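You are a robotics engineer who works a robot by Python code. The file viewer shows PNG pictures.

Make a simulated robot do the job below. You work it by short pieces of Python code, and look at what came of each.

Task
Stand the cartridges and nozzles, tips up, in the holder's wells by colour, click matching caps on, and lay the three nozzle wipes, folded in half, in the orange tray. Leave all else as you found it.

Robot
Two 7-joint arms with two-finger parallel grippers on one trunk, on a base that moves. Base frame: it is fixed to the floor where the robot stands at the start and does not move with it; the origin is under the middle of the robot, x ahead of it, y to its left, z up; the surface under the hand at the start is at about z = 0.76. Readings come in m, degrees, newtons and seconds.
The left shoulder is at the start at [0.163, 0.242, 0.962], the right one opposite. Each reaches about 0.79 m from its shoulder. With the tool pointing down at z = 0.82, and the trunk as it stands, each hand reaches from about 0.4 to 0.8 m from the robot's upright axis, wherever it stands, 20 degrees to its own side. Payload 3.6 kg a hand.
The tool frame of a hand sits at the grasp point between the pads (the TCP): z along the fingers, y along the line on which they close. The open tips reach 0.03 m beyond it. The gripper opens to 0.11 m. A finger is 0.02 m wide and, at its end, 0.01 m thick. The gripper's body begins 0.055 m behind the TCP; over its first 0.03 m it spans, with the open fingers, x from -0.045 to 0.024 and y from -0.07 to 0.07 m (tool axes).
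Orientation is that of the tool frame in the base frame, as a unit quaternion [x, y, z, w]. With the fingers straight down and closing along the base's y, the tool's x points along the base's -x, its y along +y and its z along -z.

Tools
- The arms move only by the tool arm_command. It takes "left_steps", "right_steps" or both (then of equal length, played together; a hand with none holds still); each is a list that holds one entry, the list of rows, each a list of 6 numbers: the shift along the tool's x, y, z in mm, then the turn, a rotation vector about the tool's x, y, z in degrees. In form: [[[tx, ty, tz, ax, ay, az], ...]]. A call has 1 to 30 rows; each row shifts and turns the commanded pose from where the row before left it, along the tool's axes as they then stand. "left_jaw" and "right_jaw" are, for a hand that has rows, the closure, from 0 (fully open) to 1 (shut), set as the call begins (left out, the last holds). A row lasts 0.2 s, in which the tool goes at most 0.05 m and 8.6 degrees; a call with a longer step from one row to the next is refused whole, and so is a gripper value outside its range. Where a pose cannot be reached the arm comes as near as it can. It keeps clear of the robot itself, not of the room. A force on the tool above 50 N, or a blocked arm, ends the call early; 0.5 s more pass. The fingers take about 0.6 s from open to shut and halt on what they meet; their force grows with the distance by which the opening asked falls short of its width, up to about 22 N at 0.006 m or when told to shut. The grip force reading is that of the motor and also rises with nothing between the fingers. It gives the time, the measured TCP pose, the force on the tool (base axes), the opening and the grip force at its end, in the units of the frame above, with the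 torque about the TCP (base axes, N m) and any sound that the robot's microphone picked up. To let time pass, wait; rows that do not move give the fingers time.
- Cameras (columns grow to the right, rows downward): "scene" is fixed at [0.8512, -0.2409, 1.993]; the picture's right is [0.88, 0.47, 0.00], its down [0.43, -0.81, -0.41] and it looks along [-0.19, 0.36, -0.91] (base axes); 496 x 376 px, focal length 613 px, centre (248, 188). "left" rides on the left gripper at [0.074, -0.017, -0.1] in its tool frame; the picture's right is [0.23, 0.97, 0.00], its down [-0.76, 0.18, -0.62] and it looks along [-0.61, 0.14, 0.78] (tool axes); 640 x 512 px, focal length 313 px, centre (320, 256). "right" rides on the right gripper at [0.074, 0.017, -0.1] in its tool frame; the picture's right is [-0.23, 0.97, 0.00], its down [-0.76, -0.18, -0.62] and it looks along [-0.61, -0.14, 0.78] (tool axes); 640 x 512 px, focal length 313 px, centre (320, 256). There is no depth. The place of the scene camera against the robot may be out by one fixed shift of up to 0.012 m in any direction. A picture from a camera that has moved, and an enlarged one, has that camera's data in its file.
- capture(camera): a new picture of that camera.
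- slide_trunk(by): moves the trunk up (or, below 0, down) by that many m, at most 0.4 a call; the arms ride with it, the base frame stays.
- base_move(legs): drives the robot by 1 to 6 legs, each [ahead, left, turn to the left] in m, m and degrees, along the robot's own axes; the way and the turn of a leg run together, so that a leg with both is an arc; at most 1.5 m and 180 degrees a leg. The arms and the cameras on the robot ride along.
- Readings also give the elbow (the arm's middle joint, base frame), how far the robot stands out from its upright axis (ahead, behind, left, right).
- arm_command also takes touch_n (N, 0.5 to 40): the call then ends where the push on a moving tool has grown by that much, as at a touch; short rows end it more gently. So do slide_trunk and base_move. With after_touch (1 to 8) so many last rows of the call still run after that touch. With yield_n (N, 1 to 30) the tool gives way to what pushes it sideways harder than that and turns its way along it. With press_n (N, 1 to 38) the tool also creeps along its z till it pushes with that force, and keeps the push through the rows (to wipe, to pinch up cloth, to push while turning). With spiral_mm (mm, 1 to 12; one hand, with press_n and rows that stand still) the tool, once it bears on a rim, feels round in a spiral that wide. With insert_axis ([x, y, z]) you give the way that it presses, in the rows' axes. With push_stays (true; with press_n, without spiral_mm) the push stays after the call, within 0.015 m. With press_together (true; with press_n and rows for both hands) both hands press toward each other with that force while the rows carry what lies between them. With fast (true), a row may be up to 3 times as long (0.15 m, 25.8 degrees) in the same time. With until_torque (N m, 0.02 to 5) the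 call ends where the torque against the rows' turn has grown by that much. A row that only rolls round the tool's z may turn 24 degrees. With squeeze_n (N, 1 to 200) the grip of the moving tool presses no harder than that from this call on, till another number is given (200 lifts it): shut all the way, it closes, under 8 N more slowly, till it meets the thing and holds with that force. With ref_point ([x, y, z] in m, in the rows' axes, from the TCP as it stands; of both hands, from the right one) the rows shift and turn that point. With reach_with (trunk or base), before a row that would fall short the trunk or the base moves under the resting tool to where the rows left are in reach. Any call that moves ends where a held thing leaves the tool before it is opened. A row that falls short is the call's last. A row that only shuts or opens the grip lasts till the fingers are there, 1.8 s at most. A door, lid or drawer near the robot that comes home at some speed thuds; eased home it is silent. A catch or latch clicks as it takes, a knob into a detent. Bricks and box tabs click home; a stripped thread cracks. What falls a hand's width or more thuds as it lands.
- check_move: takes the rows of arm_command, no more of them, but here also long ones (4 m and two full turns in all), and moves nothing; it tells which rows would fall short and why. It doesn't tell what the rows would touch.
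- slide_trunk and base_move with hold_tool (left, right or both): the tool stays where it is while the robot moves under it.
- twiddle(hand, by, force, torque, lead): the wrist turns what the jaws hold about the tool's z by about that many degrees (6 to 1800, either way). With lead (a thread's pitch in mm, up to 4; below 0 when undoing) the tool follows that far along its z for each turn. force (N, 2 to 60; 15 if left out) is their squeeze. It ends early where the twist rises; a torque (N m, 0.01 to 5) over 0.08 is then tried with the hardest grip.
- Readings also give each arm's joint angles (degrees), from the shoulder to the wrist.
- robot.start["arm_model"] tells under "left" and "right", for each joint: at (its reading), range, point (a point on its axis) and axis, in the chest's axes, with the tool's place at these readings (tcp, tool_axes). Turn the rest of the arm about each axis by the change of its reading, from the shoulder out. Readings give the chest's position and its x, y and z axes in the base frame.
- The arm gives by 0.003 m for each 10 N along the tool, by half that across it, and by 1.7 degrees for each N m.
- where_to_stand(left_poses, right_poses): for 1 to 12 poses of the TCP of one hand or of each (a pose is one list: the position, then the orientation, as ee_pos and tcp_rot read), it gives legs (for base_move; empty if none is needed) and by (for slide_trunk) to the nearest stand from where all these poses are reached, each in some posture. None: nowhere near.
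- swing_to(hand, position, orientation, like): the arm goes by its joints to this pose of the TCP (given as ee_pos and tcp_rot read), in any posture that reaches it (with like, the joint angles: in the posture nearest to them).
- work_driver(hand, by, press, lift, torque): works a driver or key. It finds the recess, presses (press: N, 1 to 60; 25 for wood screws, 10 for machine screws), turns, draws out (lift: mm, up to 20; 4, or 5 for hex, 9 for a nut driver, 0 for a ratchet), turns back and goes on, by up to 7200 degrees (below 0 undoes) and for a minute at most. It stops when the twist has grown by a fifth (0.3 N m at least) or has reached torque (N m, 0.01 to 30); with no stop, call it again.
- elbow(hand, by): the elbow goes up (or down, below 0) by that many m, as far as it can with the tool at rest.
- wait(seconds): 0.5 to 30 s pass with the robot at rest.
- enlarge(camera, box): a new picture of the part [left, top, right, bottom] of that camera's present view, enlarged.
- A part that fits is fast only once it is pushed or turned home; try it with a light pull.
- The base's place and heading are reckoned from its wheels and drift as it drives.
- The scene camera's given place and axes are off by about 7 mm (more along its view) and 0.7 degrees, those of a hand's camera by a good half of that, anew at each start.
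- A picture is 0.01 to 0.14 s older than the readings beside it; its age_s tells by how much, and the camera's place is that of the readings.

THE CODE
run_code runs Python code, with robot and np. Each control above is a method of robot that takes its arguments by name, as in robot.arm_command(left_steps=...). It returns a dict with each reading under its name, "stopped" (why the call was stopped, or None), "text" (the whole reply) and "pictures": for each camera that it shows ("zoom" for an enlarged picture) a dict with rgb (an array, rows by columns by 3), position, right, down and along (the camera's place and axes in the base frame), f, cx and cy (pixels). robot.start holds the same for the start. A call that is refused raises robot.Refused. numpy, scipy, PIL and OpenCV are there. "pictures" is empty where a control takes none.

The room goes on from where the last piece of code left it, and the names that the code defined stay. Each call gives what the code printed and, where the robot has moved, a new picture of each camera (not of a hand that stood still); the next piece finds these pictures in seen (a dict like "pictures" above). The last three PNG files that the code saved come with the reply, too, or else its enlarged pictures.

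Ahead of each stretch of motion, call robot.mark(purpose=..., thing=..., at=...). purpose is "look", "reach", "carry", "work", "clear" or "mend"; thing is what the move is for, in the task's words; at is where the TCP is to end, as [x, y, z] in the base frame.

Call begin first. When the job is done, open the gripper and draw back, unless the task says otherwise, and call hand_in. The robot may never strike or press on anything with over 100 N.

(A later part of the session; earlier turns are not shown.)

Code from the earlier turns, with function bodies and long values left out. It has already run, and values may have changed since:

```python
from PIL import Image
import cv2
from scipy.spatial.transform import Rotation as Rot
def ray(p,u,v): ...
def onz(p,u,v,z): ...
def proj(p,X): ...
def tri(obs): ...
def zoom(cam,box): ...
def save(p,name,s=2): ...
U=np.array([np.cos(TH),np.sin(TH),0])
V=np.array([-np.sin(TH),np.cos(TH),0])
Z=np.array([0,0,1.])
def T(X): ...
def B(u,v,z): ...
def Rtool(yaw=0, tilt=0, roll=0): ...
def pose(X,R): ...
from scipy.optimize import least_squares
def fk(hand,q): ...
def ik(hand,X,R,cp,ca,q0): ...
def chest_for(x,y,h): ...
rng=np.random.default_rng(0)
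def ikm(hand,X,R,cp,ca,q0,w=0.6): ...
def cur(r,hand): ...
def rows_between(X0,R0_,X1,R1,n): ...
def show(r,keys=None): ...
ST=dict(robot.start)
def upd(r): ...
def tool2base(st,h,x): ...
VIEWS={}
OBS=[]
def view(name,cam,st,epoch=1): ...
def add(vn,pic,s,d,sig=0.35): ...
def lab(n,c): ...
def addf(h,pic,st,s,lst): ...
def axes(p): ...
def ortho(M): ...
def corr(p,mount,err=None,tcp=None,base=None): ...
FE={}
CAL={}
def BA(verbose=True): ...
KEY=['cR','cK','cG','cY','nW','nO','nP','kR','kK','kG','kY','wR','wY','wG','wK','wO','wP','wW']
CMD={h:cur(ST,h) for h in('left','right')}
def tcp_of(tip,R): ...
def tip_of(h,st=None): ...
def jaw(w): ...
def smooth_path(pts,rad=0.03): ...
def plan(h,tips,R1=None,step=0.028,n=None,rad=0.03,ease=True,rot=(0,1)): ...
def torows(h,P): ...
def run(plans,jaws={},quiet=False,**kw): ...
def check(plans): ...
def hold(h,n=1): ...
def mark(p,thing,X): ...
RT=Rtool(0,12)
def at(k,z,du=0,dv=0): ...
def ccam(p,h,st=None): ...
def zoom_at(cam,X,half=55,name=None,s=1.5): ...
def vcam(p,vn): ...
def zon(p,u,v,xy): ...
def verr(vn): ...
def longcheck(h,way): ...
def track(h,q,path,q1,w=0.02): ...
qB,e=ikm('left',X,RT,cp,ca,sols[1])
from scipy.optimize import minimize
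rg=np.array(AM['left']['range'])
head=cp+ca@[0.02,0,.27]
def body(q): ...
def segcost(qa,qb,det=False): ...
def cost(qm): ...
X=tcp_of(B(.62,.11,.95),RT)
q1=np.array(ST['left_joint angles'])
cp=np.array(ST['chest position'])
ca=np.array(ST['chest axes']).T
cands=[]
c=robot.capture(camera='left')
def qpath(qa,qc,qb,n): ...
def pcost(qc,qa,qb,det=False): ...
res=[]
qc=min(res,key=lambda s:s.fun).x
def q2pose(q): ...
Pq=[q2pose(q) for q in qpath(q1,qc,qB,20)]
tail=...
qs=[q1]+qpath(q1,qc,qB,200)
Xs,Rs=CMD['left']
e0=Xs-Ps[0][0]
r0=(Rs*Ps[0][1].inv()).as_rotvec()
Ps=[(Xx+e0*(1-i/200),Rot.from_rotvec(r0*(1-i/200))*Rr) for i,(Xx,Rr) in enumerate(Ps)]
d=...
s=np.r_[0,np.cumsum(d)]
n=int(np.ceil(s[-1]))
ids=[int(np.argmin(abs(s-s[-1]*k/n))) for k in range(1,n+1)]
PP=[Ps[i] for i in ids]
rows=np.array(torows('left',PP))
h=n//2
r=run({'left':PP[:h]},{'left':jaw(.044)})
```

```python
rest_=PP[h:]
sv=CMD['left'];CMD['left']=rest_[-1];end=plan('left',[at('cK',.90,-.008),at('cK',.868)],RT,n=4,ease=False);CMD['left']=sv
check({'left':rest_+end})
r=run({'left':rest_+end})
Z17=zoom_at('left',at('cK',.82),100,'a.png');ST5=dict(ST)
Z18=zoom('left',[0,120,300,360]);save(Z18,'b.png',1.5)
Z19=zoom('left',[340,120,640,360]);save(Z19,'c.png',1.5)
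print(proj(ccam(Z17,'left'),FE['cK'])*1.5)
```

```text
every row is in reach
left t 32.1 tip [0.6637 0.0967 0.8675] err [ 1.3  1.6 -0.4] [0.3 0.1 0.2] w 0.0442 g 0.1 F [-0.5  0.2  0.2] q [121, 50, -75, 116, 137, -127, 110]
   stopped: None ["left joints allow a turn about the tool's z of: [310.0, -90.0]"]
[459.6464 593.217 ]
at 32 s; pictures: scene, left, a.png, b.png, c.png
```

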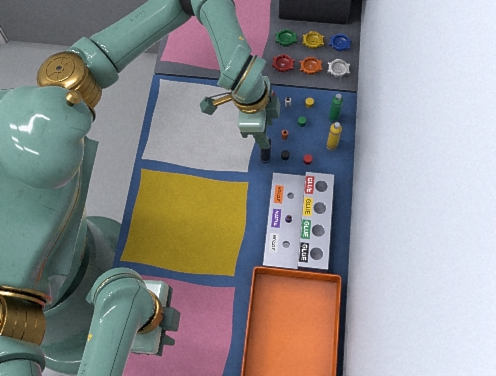

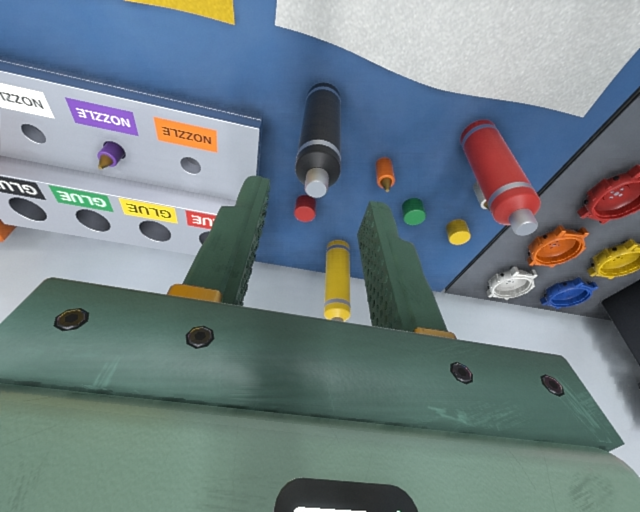

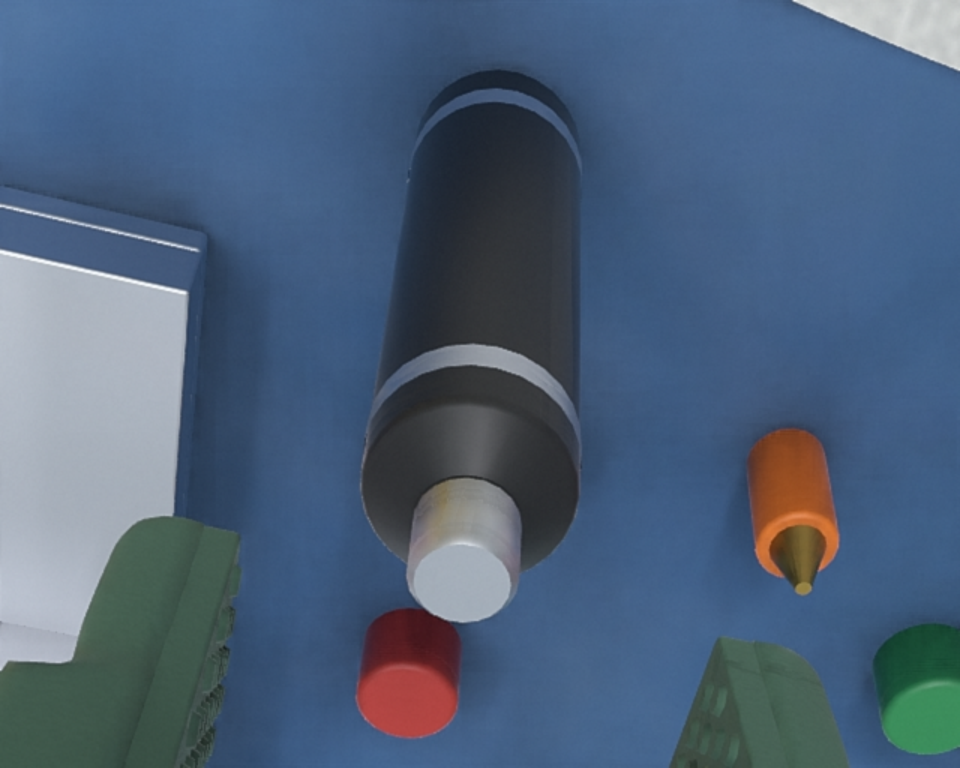

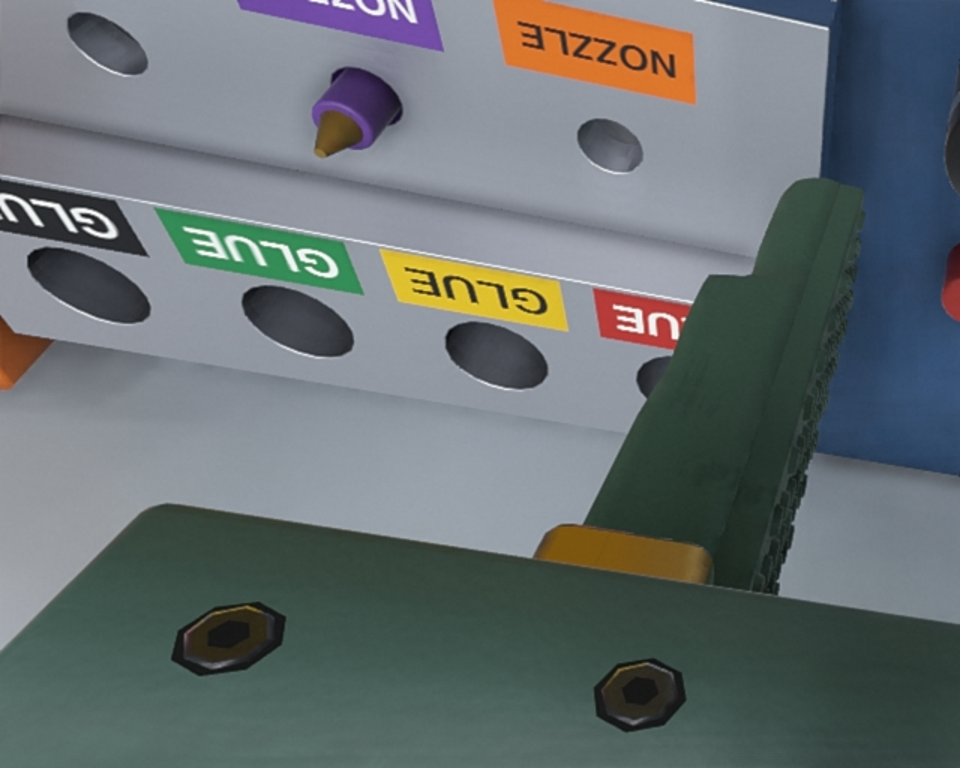

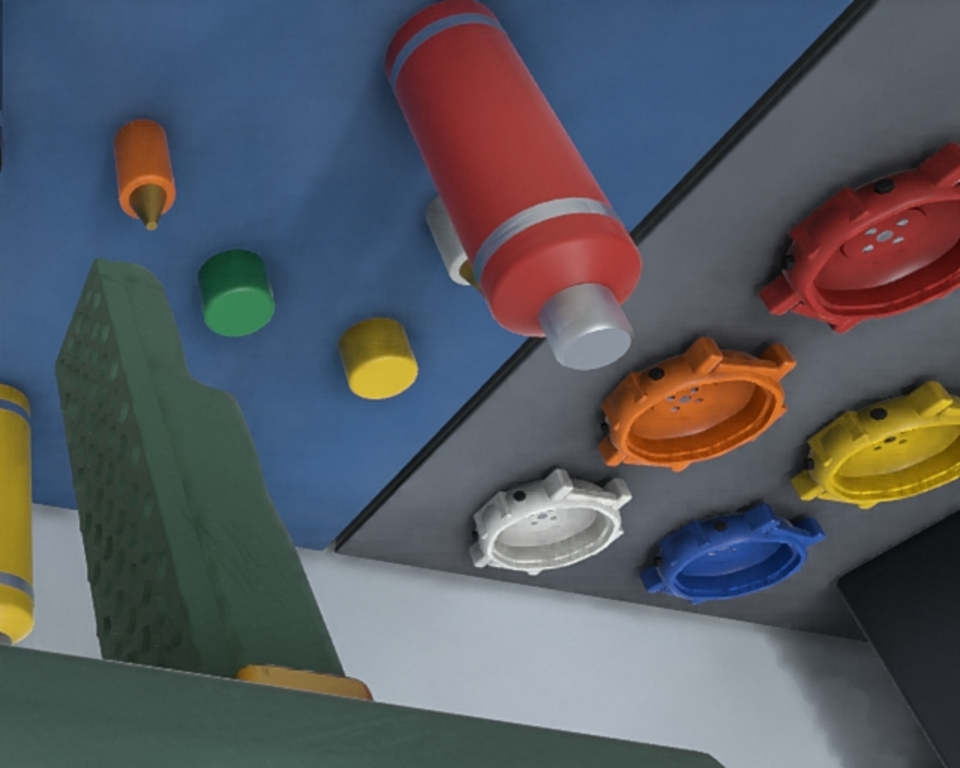

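```python
MT={}
for hh in('left','right'):
    p=robot.start['pictures'][hh];Xx,Rr=cur(robot.start,hh);MT[hh]=(Rr.inv().apply(np.array(p['position'])-Xx),Rr.inv().as_matrix()@ortho(axes(p)))
def st_of(p,hh):
    Rr=Rot.from_matrix(ortho(axes(p))@MT[hh][1].T);s=dict(ST);s[hh+'_ee_pos']=np.array(p['position'])-Rr.apply(MT[hh][0]);s[hh+'_tcp_rot']=Rr.as_quat();return s
print(MT['left'][0],T(tip_of('left',st_of(Z17,'left'))),T(tip_of('left',st_of(Z19,'left'))))
ST5=st_of(Z17,'left');view('L5','left',ST5)
VIEWS['L0']['sc']=3;VIEWS['L1']['sc']=3
add('L5',Z17,1.5,{'cK':(461,582),'nO':(803,589),'kR':(408,700),'low+':(187,293)})
add('L5',Z18,1.5,{'lOf-':(506,65),'lOf+':(696,104),'lOn+':(694,33),'lPf+':(444,51),'wO':(610,146),'wW':(107,44),'wY':(496,355),'wG':(298,321),'wK':(89,285),
 **lab('lY',[(564,281),(569,332),(397,301),(380,250)]),**lab('lG',[(345,243),(364,294),(184,263),(155,208)]),'lKf+':(149,256),'lKn+':(115,201),'lRn-':(593,288),'lRf-':(601,337)})
add('L5',Z19,1.5,{'cR':(595,347),'kG':(239,311),'kY':(383,376)})
Lf=robot.capture(camera='left')['pictures']['left']
add('L5',Lf,1,{'w1':(585,117),'w2':(275,26),'y1':(234,25)},.9)
addf('left',Z17,ST5,1.5,[(241,533,1,-1),(720,636,1,1)])
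BA()
for k in KEY: print(k,T(FE[k]))
print('tip true',T(tip_of('left',ST5)+verr('L5')))
c=vcam(Z17,'L5');ck=FE['cK']
print('neck base z',zon(c,466/1.5,477/1.5,ck-.0057*U),'shoulder z',zon(c,471/1.5,402/1.5,ck-.012*U),'foot z',zon(c,498/1.5,70/1.5,ck-.012*U))
```

```text
[ 0.0742 -0.016  -0.1012] [0.6642 0.0965 0.8676] [0.6642 0.0965 0.8676]
cost 70.40117593635688 G [0.7617 0.7788 0.7991 0.8569 0.7945 0.7756]
scene [ 7.  -9.2 15. ] [-0.19 -0.6   0.11]
left [ 1.1 -1.4  3.3] [-0.37 -0.27 -0.11]
right [-2.   3.2 -4.3] [ 0.11  0.18 -0.27]
armleft [-0.4 -1.   2.1] [ 0.03 -0.1  -0.23]
armright [ 0.4  0.6 -1.9] [-0.05  0.02  0.14]
vR2 [-0.2 -0.1 -0.4] [-0.02 -0.04  0.01]
vR4 [-0.1 -0.  -0.5] [-0.17  0.01  0.06]
vR3 [-0.6  0.4 -0.5] [0. 0. 0.]
vL5 [ 0.  -0.3  1. ] [ 0.05 -0.1  -0.15]
[('R1', 'cK', [0.6, 2.7]), ('L5', 'lYn+', [-3.7, 1.0])]
cR [0.6605 0.21   0.8569]
cK [0.663  0.0946 0.8569]
cG [0.8077 0.2149 0.8569]
cY [0.8086 0.1441 0.8569]
nW [0.6999 0.2395 0.7945]
nO [0.7009 0.153  0.7945]
nP [ 0.653  -0.178   0.7945]
kR [0.7575 0.0999 0.7756]
kK [0.7064 0.1054 0.7756]
kG [0.7364 0.1946 0.7756]
kY [0.7497 0.2462 0.7756]
wR [0.7895 0.025  0.7991]
wY [ 0.7896 -0.0251  0.7991]
wG [ 0.7897 -0.075   0.7991]
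wK [ 0.7899 -0.1251  0.7991]
wO [0.7276 0.0049 0.7788]
wP [ 0.7278 -0.0502  0.7788]
wW [ 0.7279 -0.1052  0.7788]
tip true [0.6633 0.0954 0.8707]
neck base z 0.8468809142411559 shoulder z 0.8428312260837869 foot z 0.7625671785757047
at 32 s; pictures: none, as the robot has not moved
```

```python
LOFF=verr('L5').copy();print(T(LOFF))
def L(k,z,du=0,dv=0): return at(k,z,du,dv)-LOFF
mark('reach','black cartridge',tcp_of(L('cK',.820),RT))
r=run({'left':plan('left',[L('cK',.820)],n=4)})
r=run({'left':hold('left')},{'left':1},squeeze_n=15)
Zg1=zoom_at('left',at('cK',.82),80,'a.png');STg=st_of(Zg1,'left')
if abs(r['left_width']-.023)<.003:
    mark('carry','black cartridge',tcp_of(L('wK',.826),RT))
    P=plan('left',[L('cK',.885),L('wK',.885),L('wK',.864)],rad=.03,step=.026)
    r=run({'left':P})
    Z20=zoom_at('left',at('wK',.82),130,'b.png');ST6=st_of(Z20,'left')
    Z21=zoom_at('scene',at('wK',.82),42,'c.png',2)
```

```text
[-0.0009 -0.0011  0.003 ]
left t 33.7 tip [0.665  0.0977 0.8167] err [ 1.2  1.8 -0.2] [0.3 0.1 0.2] w 0.0442 g 0.0 F [-0.6 -0.1  0.2] q [113, 52, -75, 118, 127, -122, 107]
   stopped: None ["left joints allow a turn about the tool's z of: [300.0, -70.0]"]
left t 34.9 tip [0.6658 0.0978 0.8169] err [ 2.  2. -0.] [0.3 0.2 0.2] w 0.023 g 14.4 F [-0.3 -0.2  0. ] q [113, 51, -75, 118, 127, -122, 107]
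   stopped: None ["left joints allow a turn about the tool's z of: [300.0, -70.0]"]
left t 38.1 tip [ 0.7931 -0.1221  0.8598] err [ 2.1  1.8 -1.2] [ 0.2 -0.2  0.2] w 0.023 g 13.5 F [-0.7 -0.1 -0.3] q [120, 2, -77, 62, 121, -122, 100]
   stopped: None ["left joints allow a turn about the tool's z of: [290.0, -100.0]"]
at 38 s; pictures: scene, left, a.png, b.png, c.png
```

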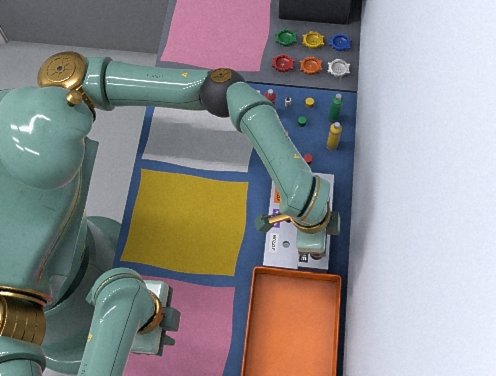

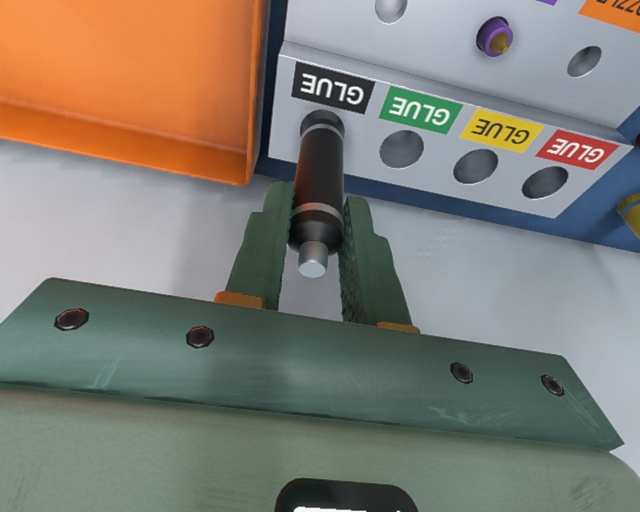

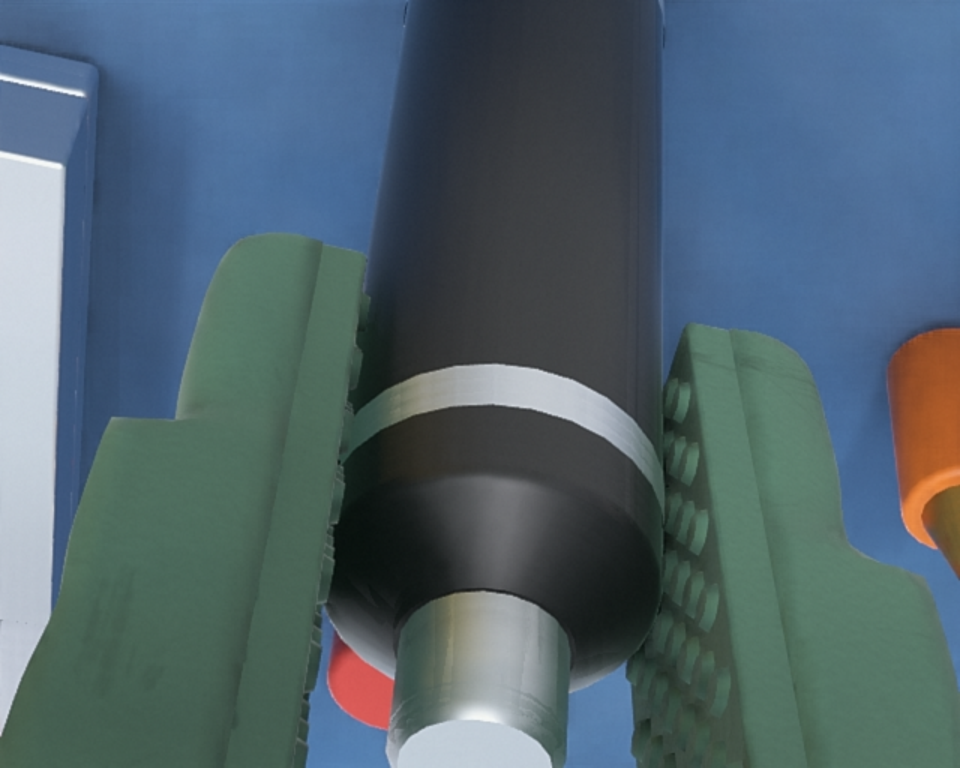

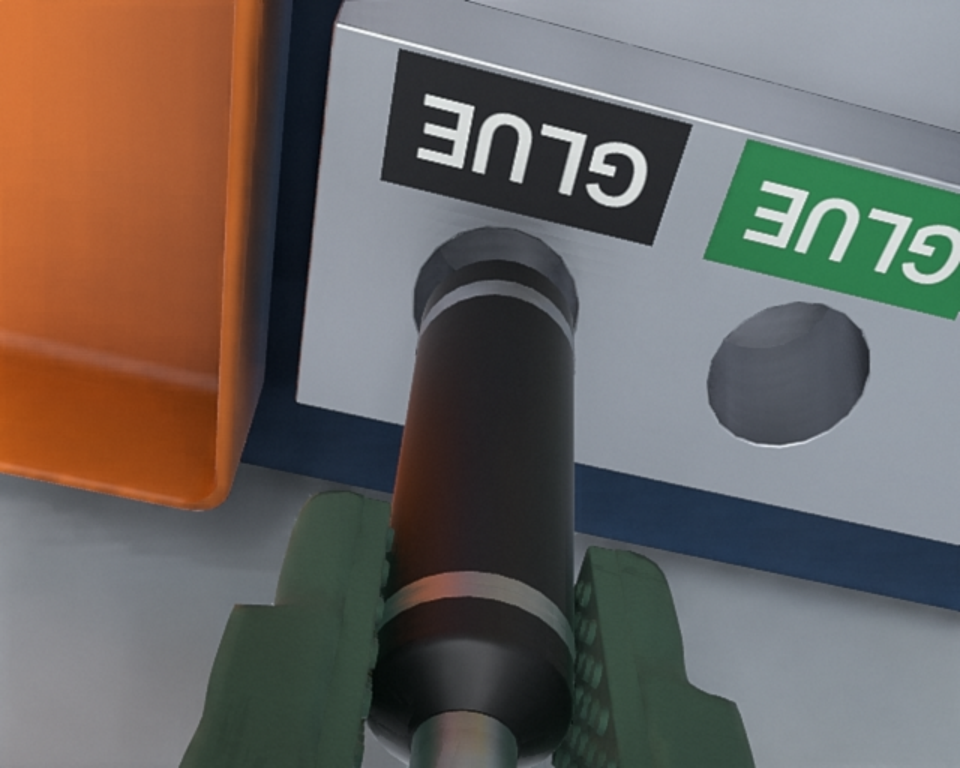

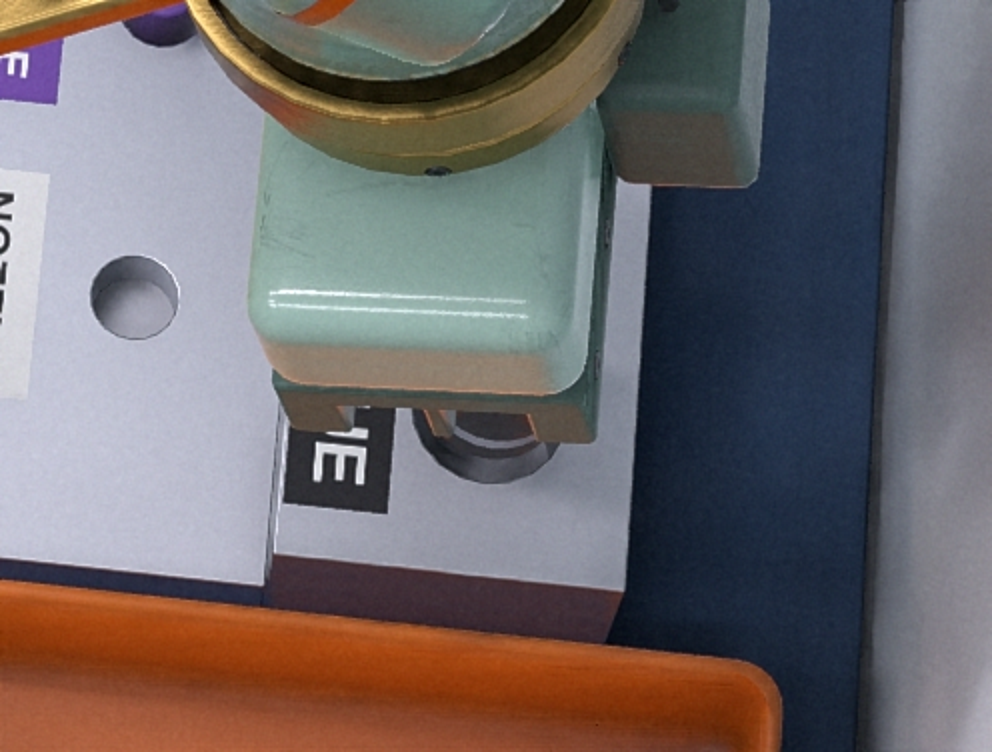

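```python
Lf=robot.capture(camera='left')['pictures']['left']
view('L6','left',ST6)
add('L6',Z20,1.5,{**lab('lK',[(692,124),(654,246),(381,180),(399,48)]),'lGn-':(747,139),'lGf-':(704,259),'hn-':(335,23),'hf-':(297,403)})
add('L6',Z20,1.5,{'wG':(789,374)},.8)
Z22=zoom('left',[440,30,640,230]);save(Z22,'a.png',1.5)
```

```text
at 38 s; pictures: a.png
```

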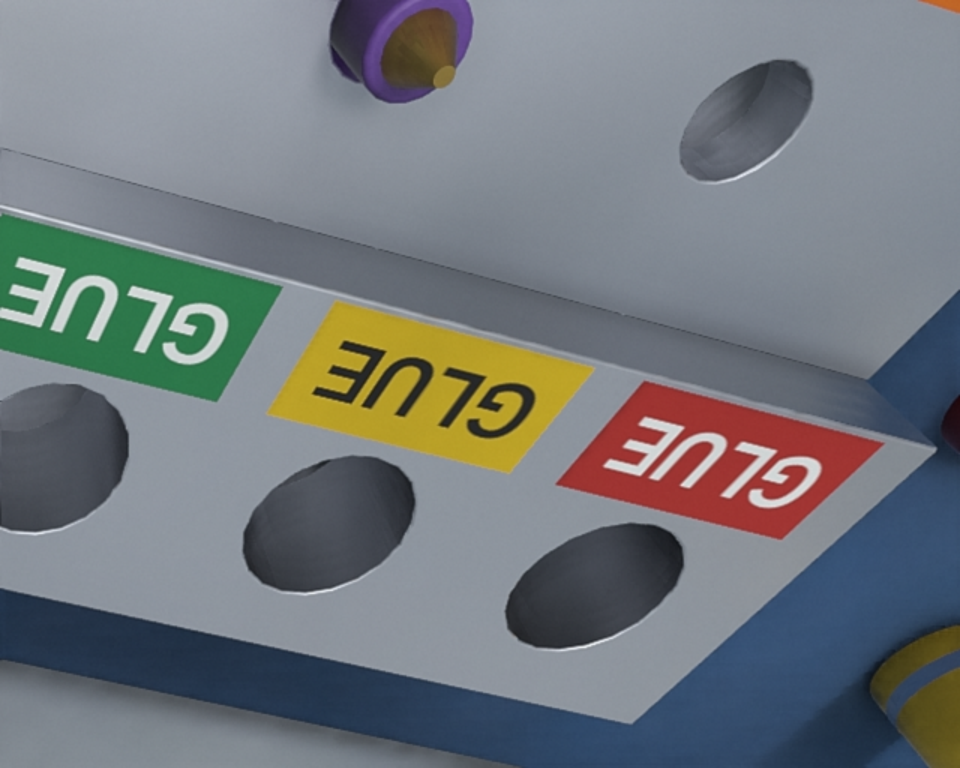

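```python
add('L6',Z22,1.5,{**lab('lY',[(595,368),(512,474),(267,414),(334,302)]),**lab('lR',[(885,443),(781,540),(555,484),(643,381)]),'lGn+':(283,287),'lGf+':(218,402),'hn+':(937,449),'hf+':(633,724)})
OBS[:]=[o for o in OBS if not(o[0]=='L5' and o[4]=='lYn+')]
BA()
for k in KEY[11:]: print(k,T(FE[k]))
print('L5',T(verr('L5')),'L6',T(verr('L6')))
def fitcirc(c,pts,s,z,r):
    Q=np.array([T(onz(c,u/s,v/s,z))[:2] for u,v in pts])
    f=lambda x:np.linalg.norm(Q-x,axis=1)-r
    so=least_squares(f,Q.mean(0)+[r*.7,0]);return so.x,np.round(so.fun*1000,1)
c=vcam(Z20,'L6')
zf=.7622+(tip_of('left',ST6)+verr('L6'))[2]-(tip_of('left',STg)+verr('L5'))[2];print('foot z',zf)
print('well',fitcirc(c,[(414,300),(430,257),(500,226),(560,260),(579,305)],1.5,FE['wK'][2],.0132))
print('foot',fitcirc(c,[(429,297),(455,268),(500,259),(545,277),(566,305)],1.5,zf,.0118))
print('tip true',T(tip_of('left',ST6)+verr('L6')))
def draw(p,c,circs,name,s=1.5):
    im=np.array(Image.fromarray(np.array(p['rgb']).astype(np.uint8)).resize((int(p['rgb'].shape[1]*s),int(p['rgb'].shape[0]*s)),Image.BICUBIC))
    for (u,v,z),rr,col in circs:
        for a in np.linspace(0,2*np.pi,48,endpoint=False):
            x=proj(c,B(u+rr*np.cos(a),v+rr*np.sin(a),z))*s;cv2.circle(im,(int(round(x[0])),int(round(x[1]))),1,col,-1)
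    Image.fromarray(im).save(name)
fo=fitcirc(c,[(429,297),(455,268),(500,259),(545,277),(566,305)],1.5,zf,.0118)[0]
draw(Z21,ccam(Z21,'scene'),[(T(FE['wK']),.0132,(0,255,0)),((*fo,zf),.0118,(255,0,0))],'a.png',2)
```

```text
cost 76.96446715927362 G [0.7619 0.7788 0.799  0.857  0.7945 0.7755]
scene [ 8.  -9.  17.7] [-0.18 -0.65  0.05]
left [ 1.  -1.   3.4] [-0.19 -0.26 -0.09]
right [-2.1  3.3 -4.3] [ 0.15  0.2  -0.28]
armleft [-0.4 -1.4  2.4] [ 0.01 -0.06 -0.23]
armright [ 0.4  1.  -2.2] [-0.06  0.02  0.2 ]
vR4 [-0.3 -0.1 -0.5] [-0.16  0.02  0.06]
vR3 [-0.6  0.5 -0.5] [0. 0. 0.]
vL5 [-0.1  0.1  0.4] [ 0.06 -0.16 -0.08]
vL6 [ 0.1 -0.6  0.6] [-0.03  0.08 -0.08]
[('R1', 'cK', [0.8, 2.9])]
wR [0.7889 0.0253 0.799 ]
wY [ 0.7889 -0.0246  0.799 ]
wG [ 0.7891 -0.0745  0.799 ]
wK [ 0.7895 -0.1245  0.799 ]
wO [0.7271 0.0051 0.7788]
wP [ 0.7274 -0.0499  0.7788]
wW [ 0.7276 -0.1048  0.7788]
L5 [-0.0009 -0.001   0.0028] L6 [-0.001  -0.0017  0.003 ]
foot z 0.8054657054122961
well (array([ 0.7895, -0.1245]), array([-0.1, -0. ,  0.2, -0.3,  0.1]))
foot (array([ 0.7897, -0.1241]), array([-0.1,  0.1, -0. , -0. , -0. ]))
tip true [ 0.7925 -0.1239  0.8629]
at 38 s; pictures: a.png
```

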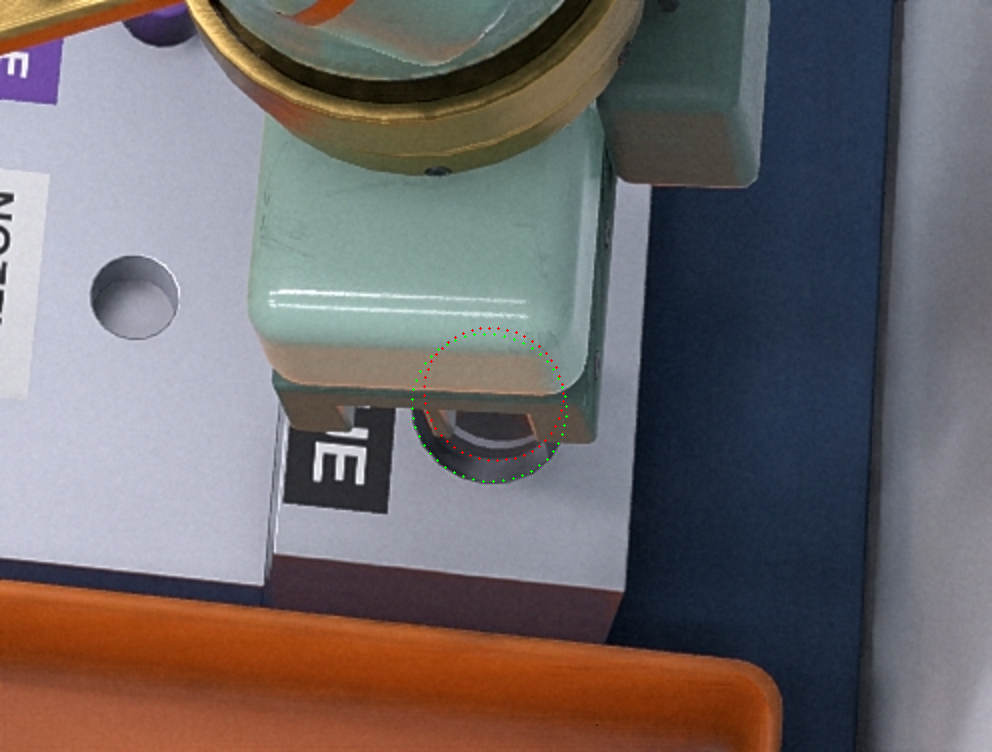

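```python
CMD['left']=(CMD['left'][0]+.0019*U+.0018*V-.0005*Z,Rot.from_rotvec(np.radians(.25*U+.2*Z))*CMD['left'][1])
def ctip(h): return CMD[h][0]+CMD[h][1].apply([0,0,.03])
def lower(h,du,dv,dz,first=.002,row=.005,R=None,**kw):
    R=CMD[h][1] if R is None else R
    t0=ctip(h);a=t0+du*U+dv*V-first*Z;n=int(np.ceil((dz-first)/row))
    P=[(tcp_of(a,R),R)]+[(tcp_of(a-(dz-first)*Z*k/n,R),R) for k in range(1,n+1)]
    return run({h:P},**kw)
r=lower('left',-.0002,-.0004,.041,touch_n=3)
Z23=zoom_at('left',at('wK',.81),90,'a.png')
```

```text
left t 40.7 tip [ 0.7929 -0.122   0.822 ] err [-1.8 -1.4  3.7] [-0.2  0.1 -0.2] w 0.023 g 13.6 F [-0.2  0.1  0.4] q [115, 3, -76, 65, 115, -120, 100]
   stopped: stopped in row 9 (left hand): the force on the tool changed by as much as was asked; the commanded pose now lies on the row's line, as far along as the tool got ["left joints allow a turn about the tool's z of: [280.0, -100.0]", "stopped in row 9 (left hand): the force on the tool changed by as much as was asked; the commanded pose now lies on the row's line, as far along as the tool got"]
at 41 s; pictures: scene, left, a.png
```

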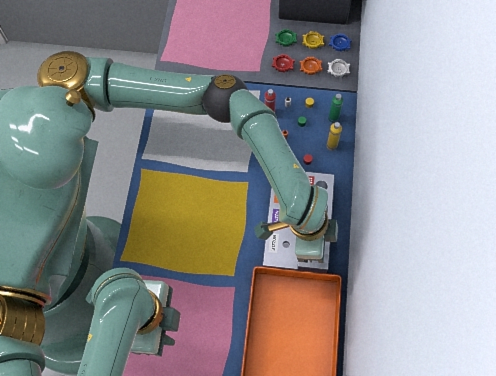

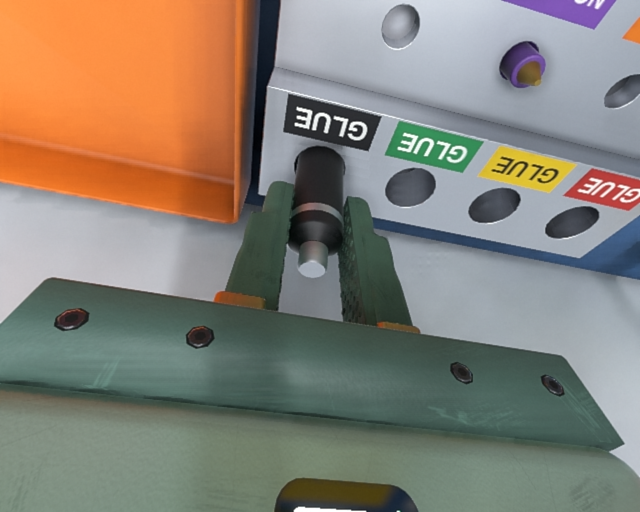

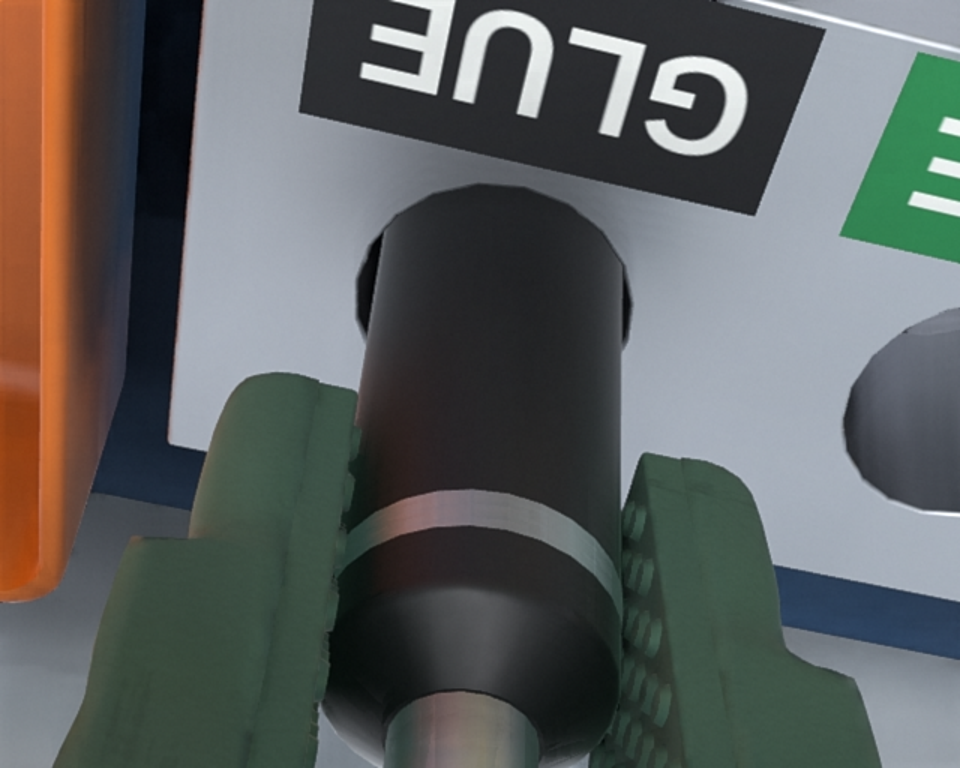

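```python
LOFF=verr('L5').copy()
def release_and_go(thing,nxt,k,zh,w=.036,zc=.89,du=0):
    t0=ctip('left')
    mark('clear',thing,tcp_of([t0[0],t0[1],zc],RT))
    run({'left':hold('left')},{'left':jaw(w)},quiet=True)
    mark('reach',nxt,tcp_of(L(k,zh),RT))
    up=t0.copy();up[2]=zc;up-=.004*U
    return run({'left':plan('left',[up,L(k,zc,du),L(k,zh)],RT,rad=.022,step=.03)})
r=release_and_go('black cartridge','green cartridge','cG',.866)
Z24=zoom_at('left',at('cG',.82),110,'a.png');ST7=st_of(Z24,'left')
print(proj(ccam(Z24,'left',ST7),FE['cG'])*1.5)
Z25=zoom_at('scene',at('wK',.82),42,'b.png',2)
```

```text
stopped: None ["left joints allow a turn about the tool's z of: [280.0, -100.0]"]
left t 44.8 tip [0.8082 0.2163 0.8619] err [ 0.5  0.7 -1.2] [-0.1  0.1  0.1] w 0.036 g 0.0 F [-0.3 -0.4  0.3] q [112, 43, -64, 73, 122, -129, 72]
   stopped: None ["left joints allow a turn about the tool's z of: [260.0, -110.0]"]
[464.3405 570.2888]
at 45 s; pictures: scene, left, a.png, b.png
```

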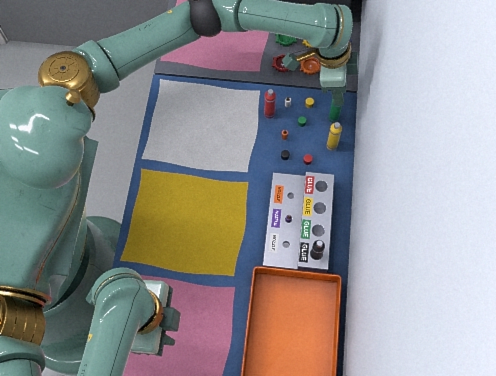

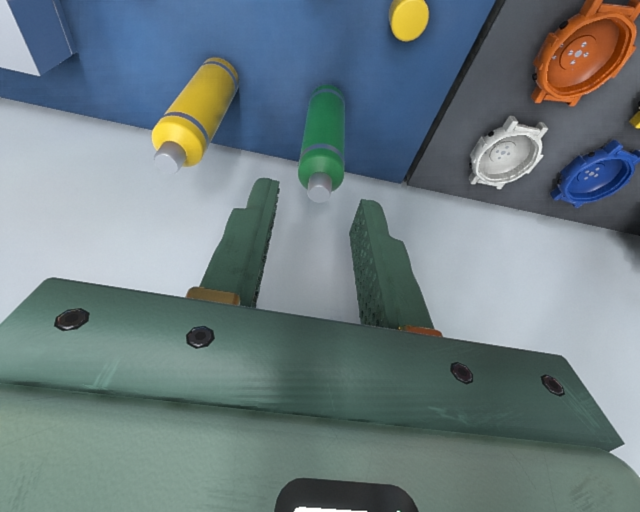

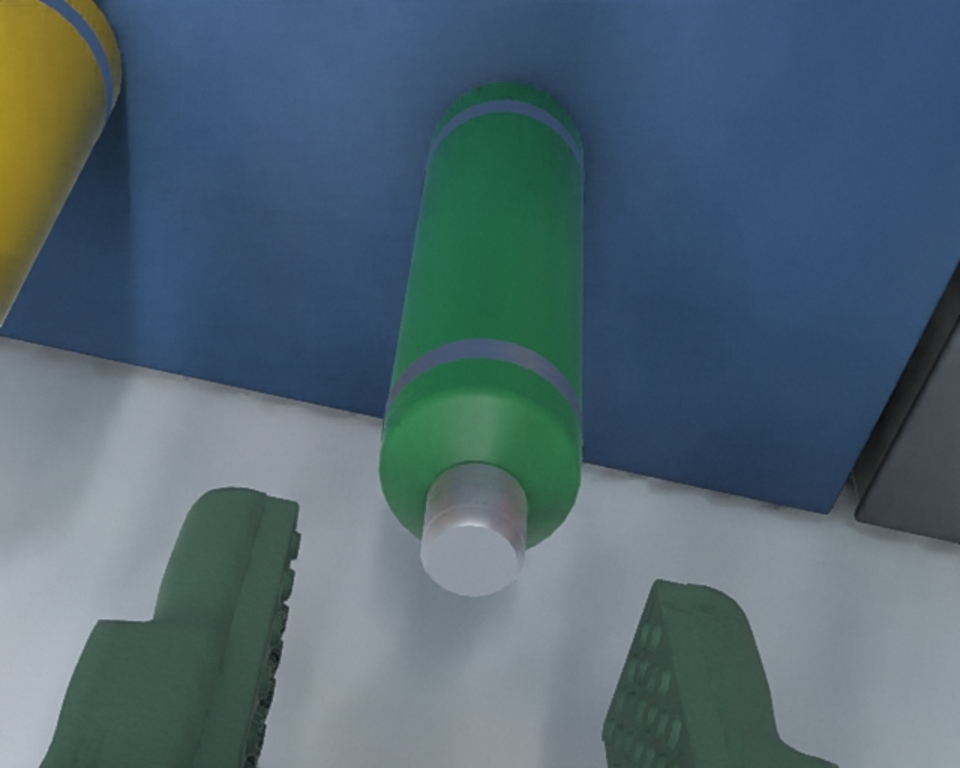

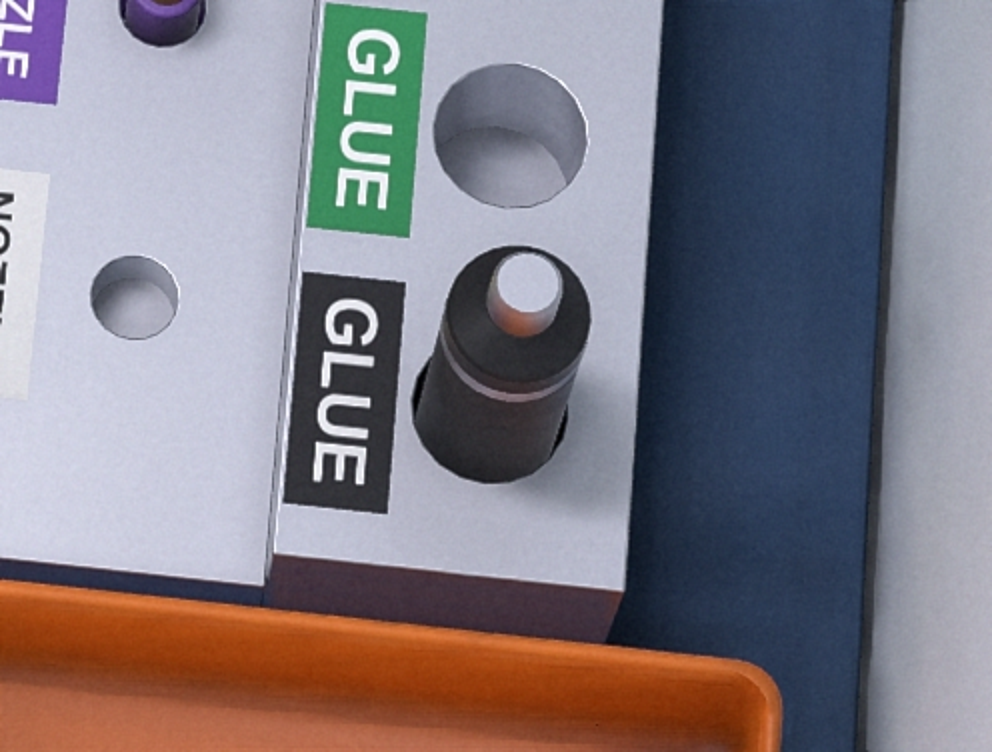

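```python
ERRL=CAL['armleft']+CAL['vL5']
def camL(p): return corr(p,CAL['left'],ERRL,np.array(st_of(p,'left')['left_ee_pos']))
def resync(h,p=None):
    st=st_of(p,h) if p is not None else ST;CMD[h]=cur(st,h)
m=onz(camL(Z24),471/1.5,561/1.5,.857);print(T(m),T(FE['cG']))
def cart_pick_carry(name,m,well,via):
    global STg,Zh,STh,Zs
    g=np.r_[m[:2],.820]-LOFF
    mark('reach',name,tcp_of(g,RT))
    run({'left':plan('left',[g],RT,n=4)},quiet=True)
    r=run({'left':hold('left')},{'left':1},squeeze_n=15);STg=dict(ST)
    if abs(r['left_width']-.023)>.003: print('grip?');return
    mark('carry',name,tcp_of(L(well,.826),RT))
    up=g.copy();up[2]=.882
    r=run({'left':plan('left',[up]+via+[L(well,.885),L(well,.8645,.0003,.0006)],rad=.022,step=.026)})
    Zh=zoom_at('left',at(well,.81),100,'a.png');STh=st_of(Zh,'left')
    Zs=zoom_at('scene',at(well,.82),42,'b.png',2)
cart_pick_carry('green cartridge',m,'wG',[B(.768,.165,.884),B(.768,.11,.884)])
```

```text
[0.8057 0.2153 0.857 ] [0.8068 0.2147 0.857 ]
   stopped: None ["left joints allow a turn about the tool's z of: [260.0, -110.0]"]
left t 47.2 tip [0.8073 0.2163 0.816 ] err [ 0.8 -0.1 -1.1] [0.  0.3 0.1] w 0.023 g 13.6 F [-0.6 -0.4  0.3] q [105, 45, -62, 76, 116, -123, 69]
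   stopped: None ["left joints allow a turn about the tool's z of: [260.0, -110.0]"]
left t 50.9 tip [ 0.7904 -0.073   0.862 ] err [0.2 0.  0.4] [-0.2  0.2  0.2] w 0.023 g 13.3 F [-0.5 -0.4 -0.4] q [118, 11, -75, 70, 123, -124, 100]
   stopped: None ["left joints allow a turn about the tool's z of: [290.0, -110.0]"]
at 51 s; pictures: scene, left, a.png, b.png
```

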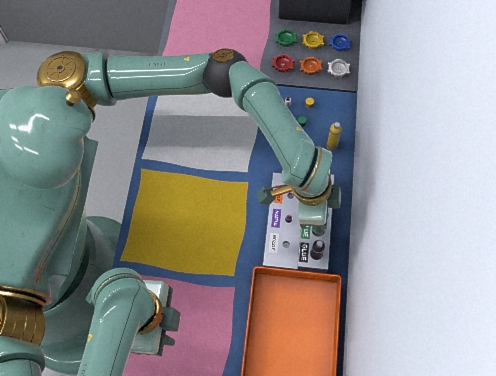

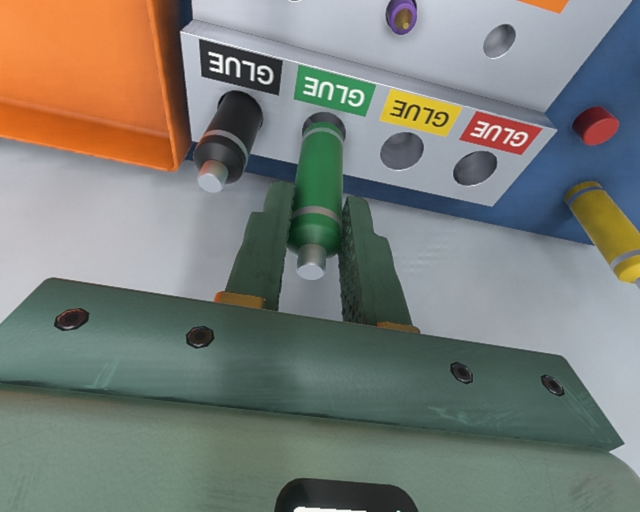

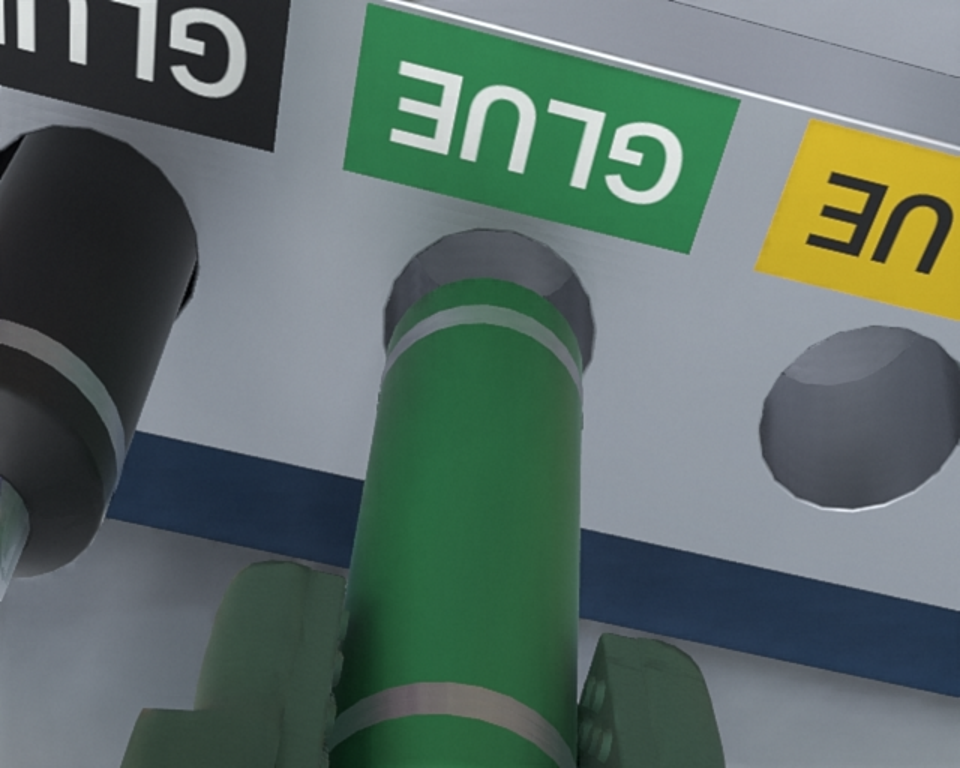

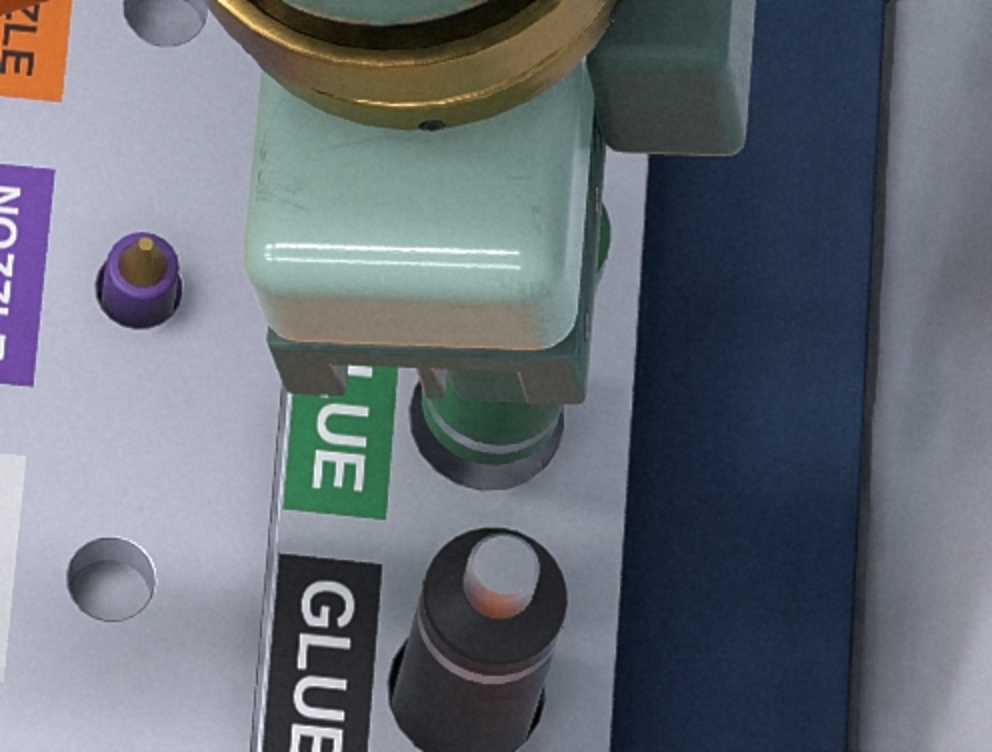

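```python
def offs(wellpts,footpts,zw,rw,rf,z0=.7622):
    c=camL(Zh);zf=z0+tip_of('left',STh)[2]-tip_of('left',STg)[2]
    w=fitcirc(c,wellpts,1.5,zw,rw);f=fitcirc(c,footpts,1.5,zf,rf);d=w[0]-f[0]
    print('well',w,'foot',f,'zf',round(zf,4),'shift mm',np.round(d*1000,1));return d,zf
d,zf=offs([(384,318),(405,263),(490,228),(568,268),(595,330)],[(398,328),(435,288),(490,278),(543,298),(573,335)],.799,.0132,.0118)
if np.abs(d).max()<.002:
    r=lower('left',d[0],d[1],zf-.7675+.003,touch_n=3)
```

```text
well (array([ 0.7891, -0.0742]), array([-0.1,  0.2,  0.1, -0.3,  0.2])) foot (array([ 0.789 , -0.0742]), array([-0.2,  0.1,  0.1, -0. , -0.1])) zf 0.8084 shift mm [0.2 0. ]
left t 53.6 tip [ 0.7901 -0.0733  0.8223] err [-0.3 -0.4  4.6] [-0.1  0.2  0.1] w 0.023 g 12.9 F [-1.3  0.4  1.2] q [114, 12, -76, 73, 117, -120, 100]
   stopped: stopped in row 10 (left hand): the force on the tool changed by as much as was asked; the commanded pose now lies on the row's line, as far along as the tool got ["left joints allow a turn about the tool's z of: [290.0, -110.0]", "stopped in row 10 (left hand): the force on the tool changed by as much as was asked; the commanded pose now lies on the row's line, as far along as the tool got"]
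at 54 s; pictures: scene, left
```

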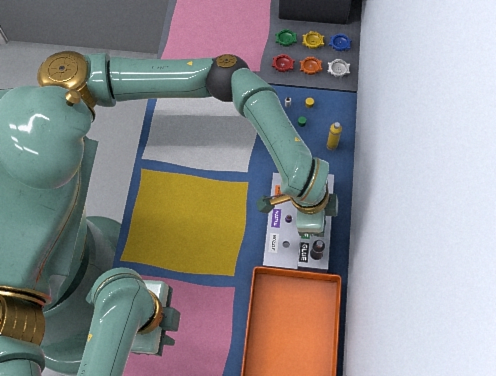

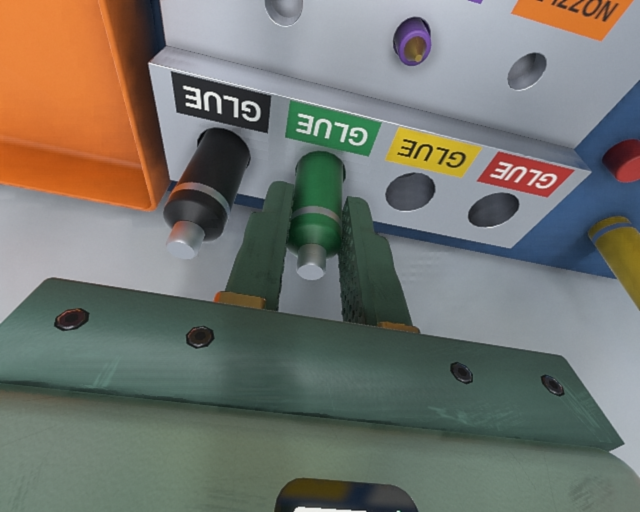

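```python
_run=run
def run(plans,jaws={},quiet=False,**kw):
    a={h+'_steps':[torows(h,P)] for h,P in plans.items()}
    a.update({h+'_jaw':j for h,j in jaws.items()})
    r=upd(robot.arm_command(**a,**kw))
    for h,P in plans.items():
        X,R=cur(r,h);e=X-P[-1][0];er=np.degrees((R*P[-1][1].inv()).as_rotvec())
        CMD[h]=P[-1] if (r['stopped'] is None and np.linalg.norm(e)<.004 and 'press_n' not in kw) else (X,R)
        if not quiet: print(h,'t',r['time_s'],'tip',T(tip_of(h)),'err',np.round(T(e)*1000,1),np.round(T(er),1),'w',r[h+'_width'],'g',r[h+'_grip_force'],'F',np.round(T(r[h+'_contact_force']),1),'q',np.round(r[h+'_joint angles']).astype(int).tolist())
    ex=[l for l in r['text'].split('\n') if 'joints allow' not in l and not any(l.startswith(k) for k in ('left_','right_','time_s','trunk travel','robot x','stands out','chest','at '))]
    if ex: print('   ',ex)
    elif r['stopped']: print('   ',r['stopped'])
    return r
r=release_and_go('green cartridge','yellow cartridge','cY',.866,w=.034)
Z24=zoom_at('left',at('cY',.82),110,'a.png')
print(proj(camL(Z24),FE['cY'])*1.5)
```

```text
left t 56.8 tip [0.8095 0.1461 0.8635] err [0.7 1.1 0.3] [ 0.  -0.2  0.1] w 0.034 g 0.1 F [-0.7 -0.2  0.2] q [115, 38, -69, 76, 123, -127, 80]
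[462.8586 570.0302]
at 57 s; pictures: scene, left, a.png
```

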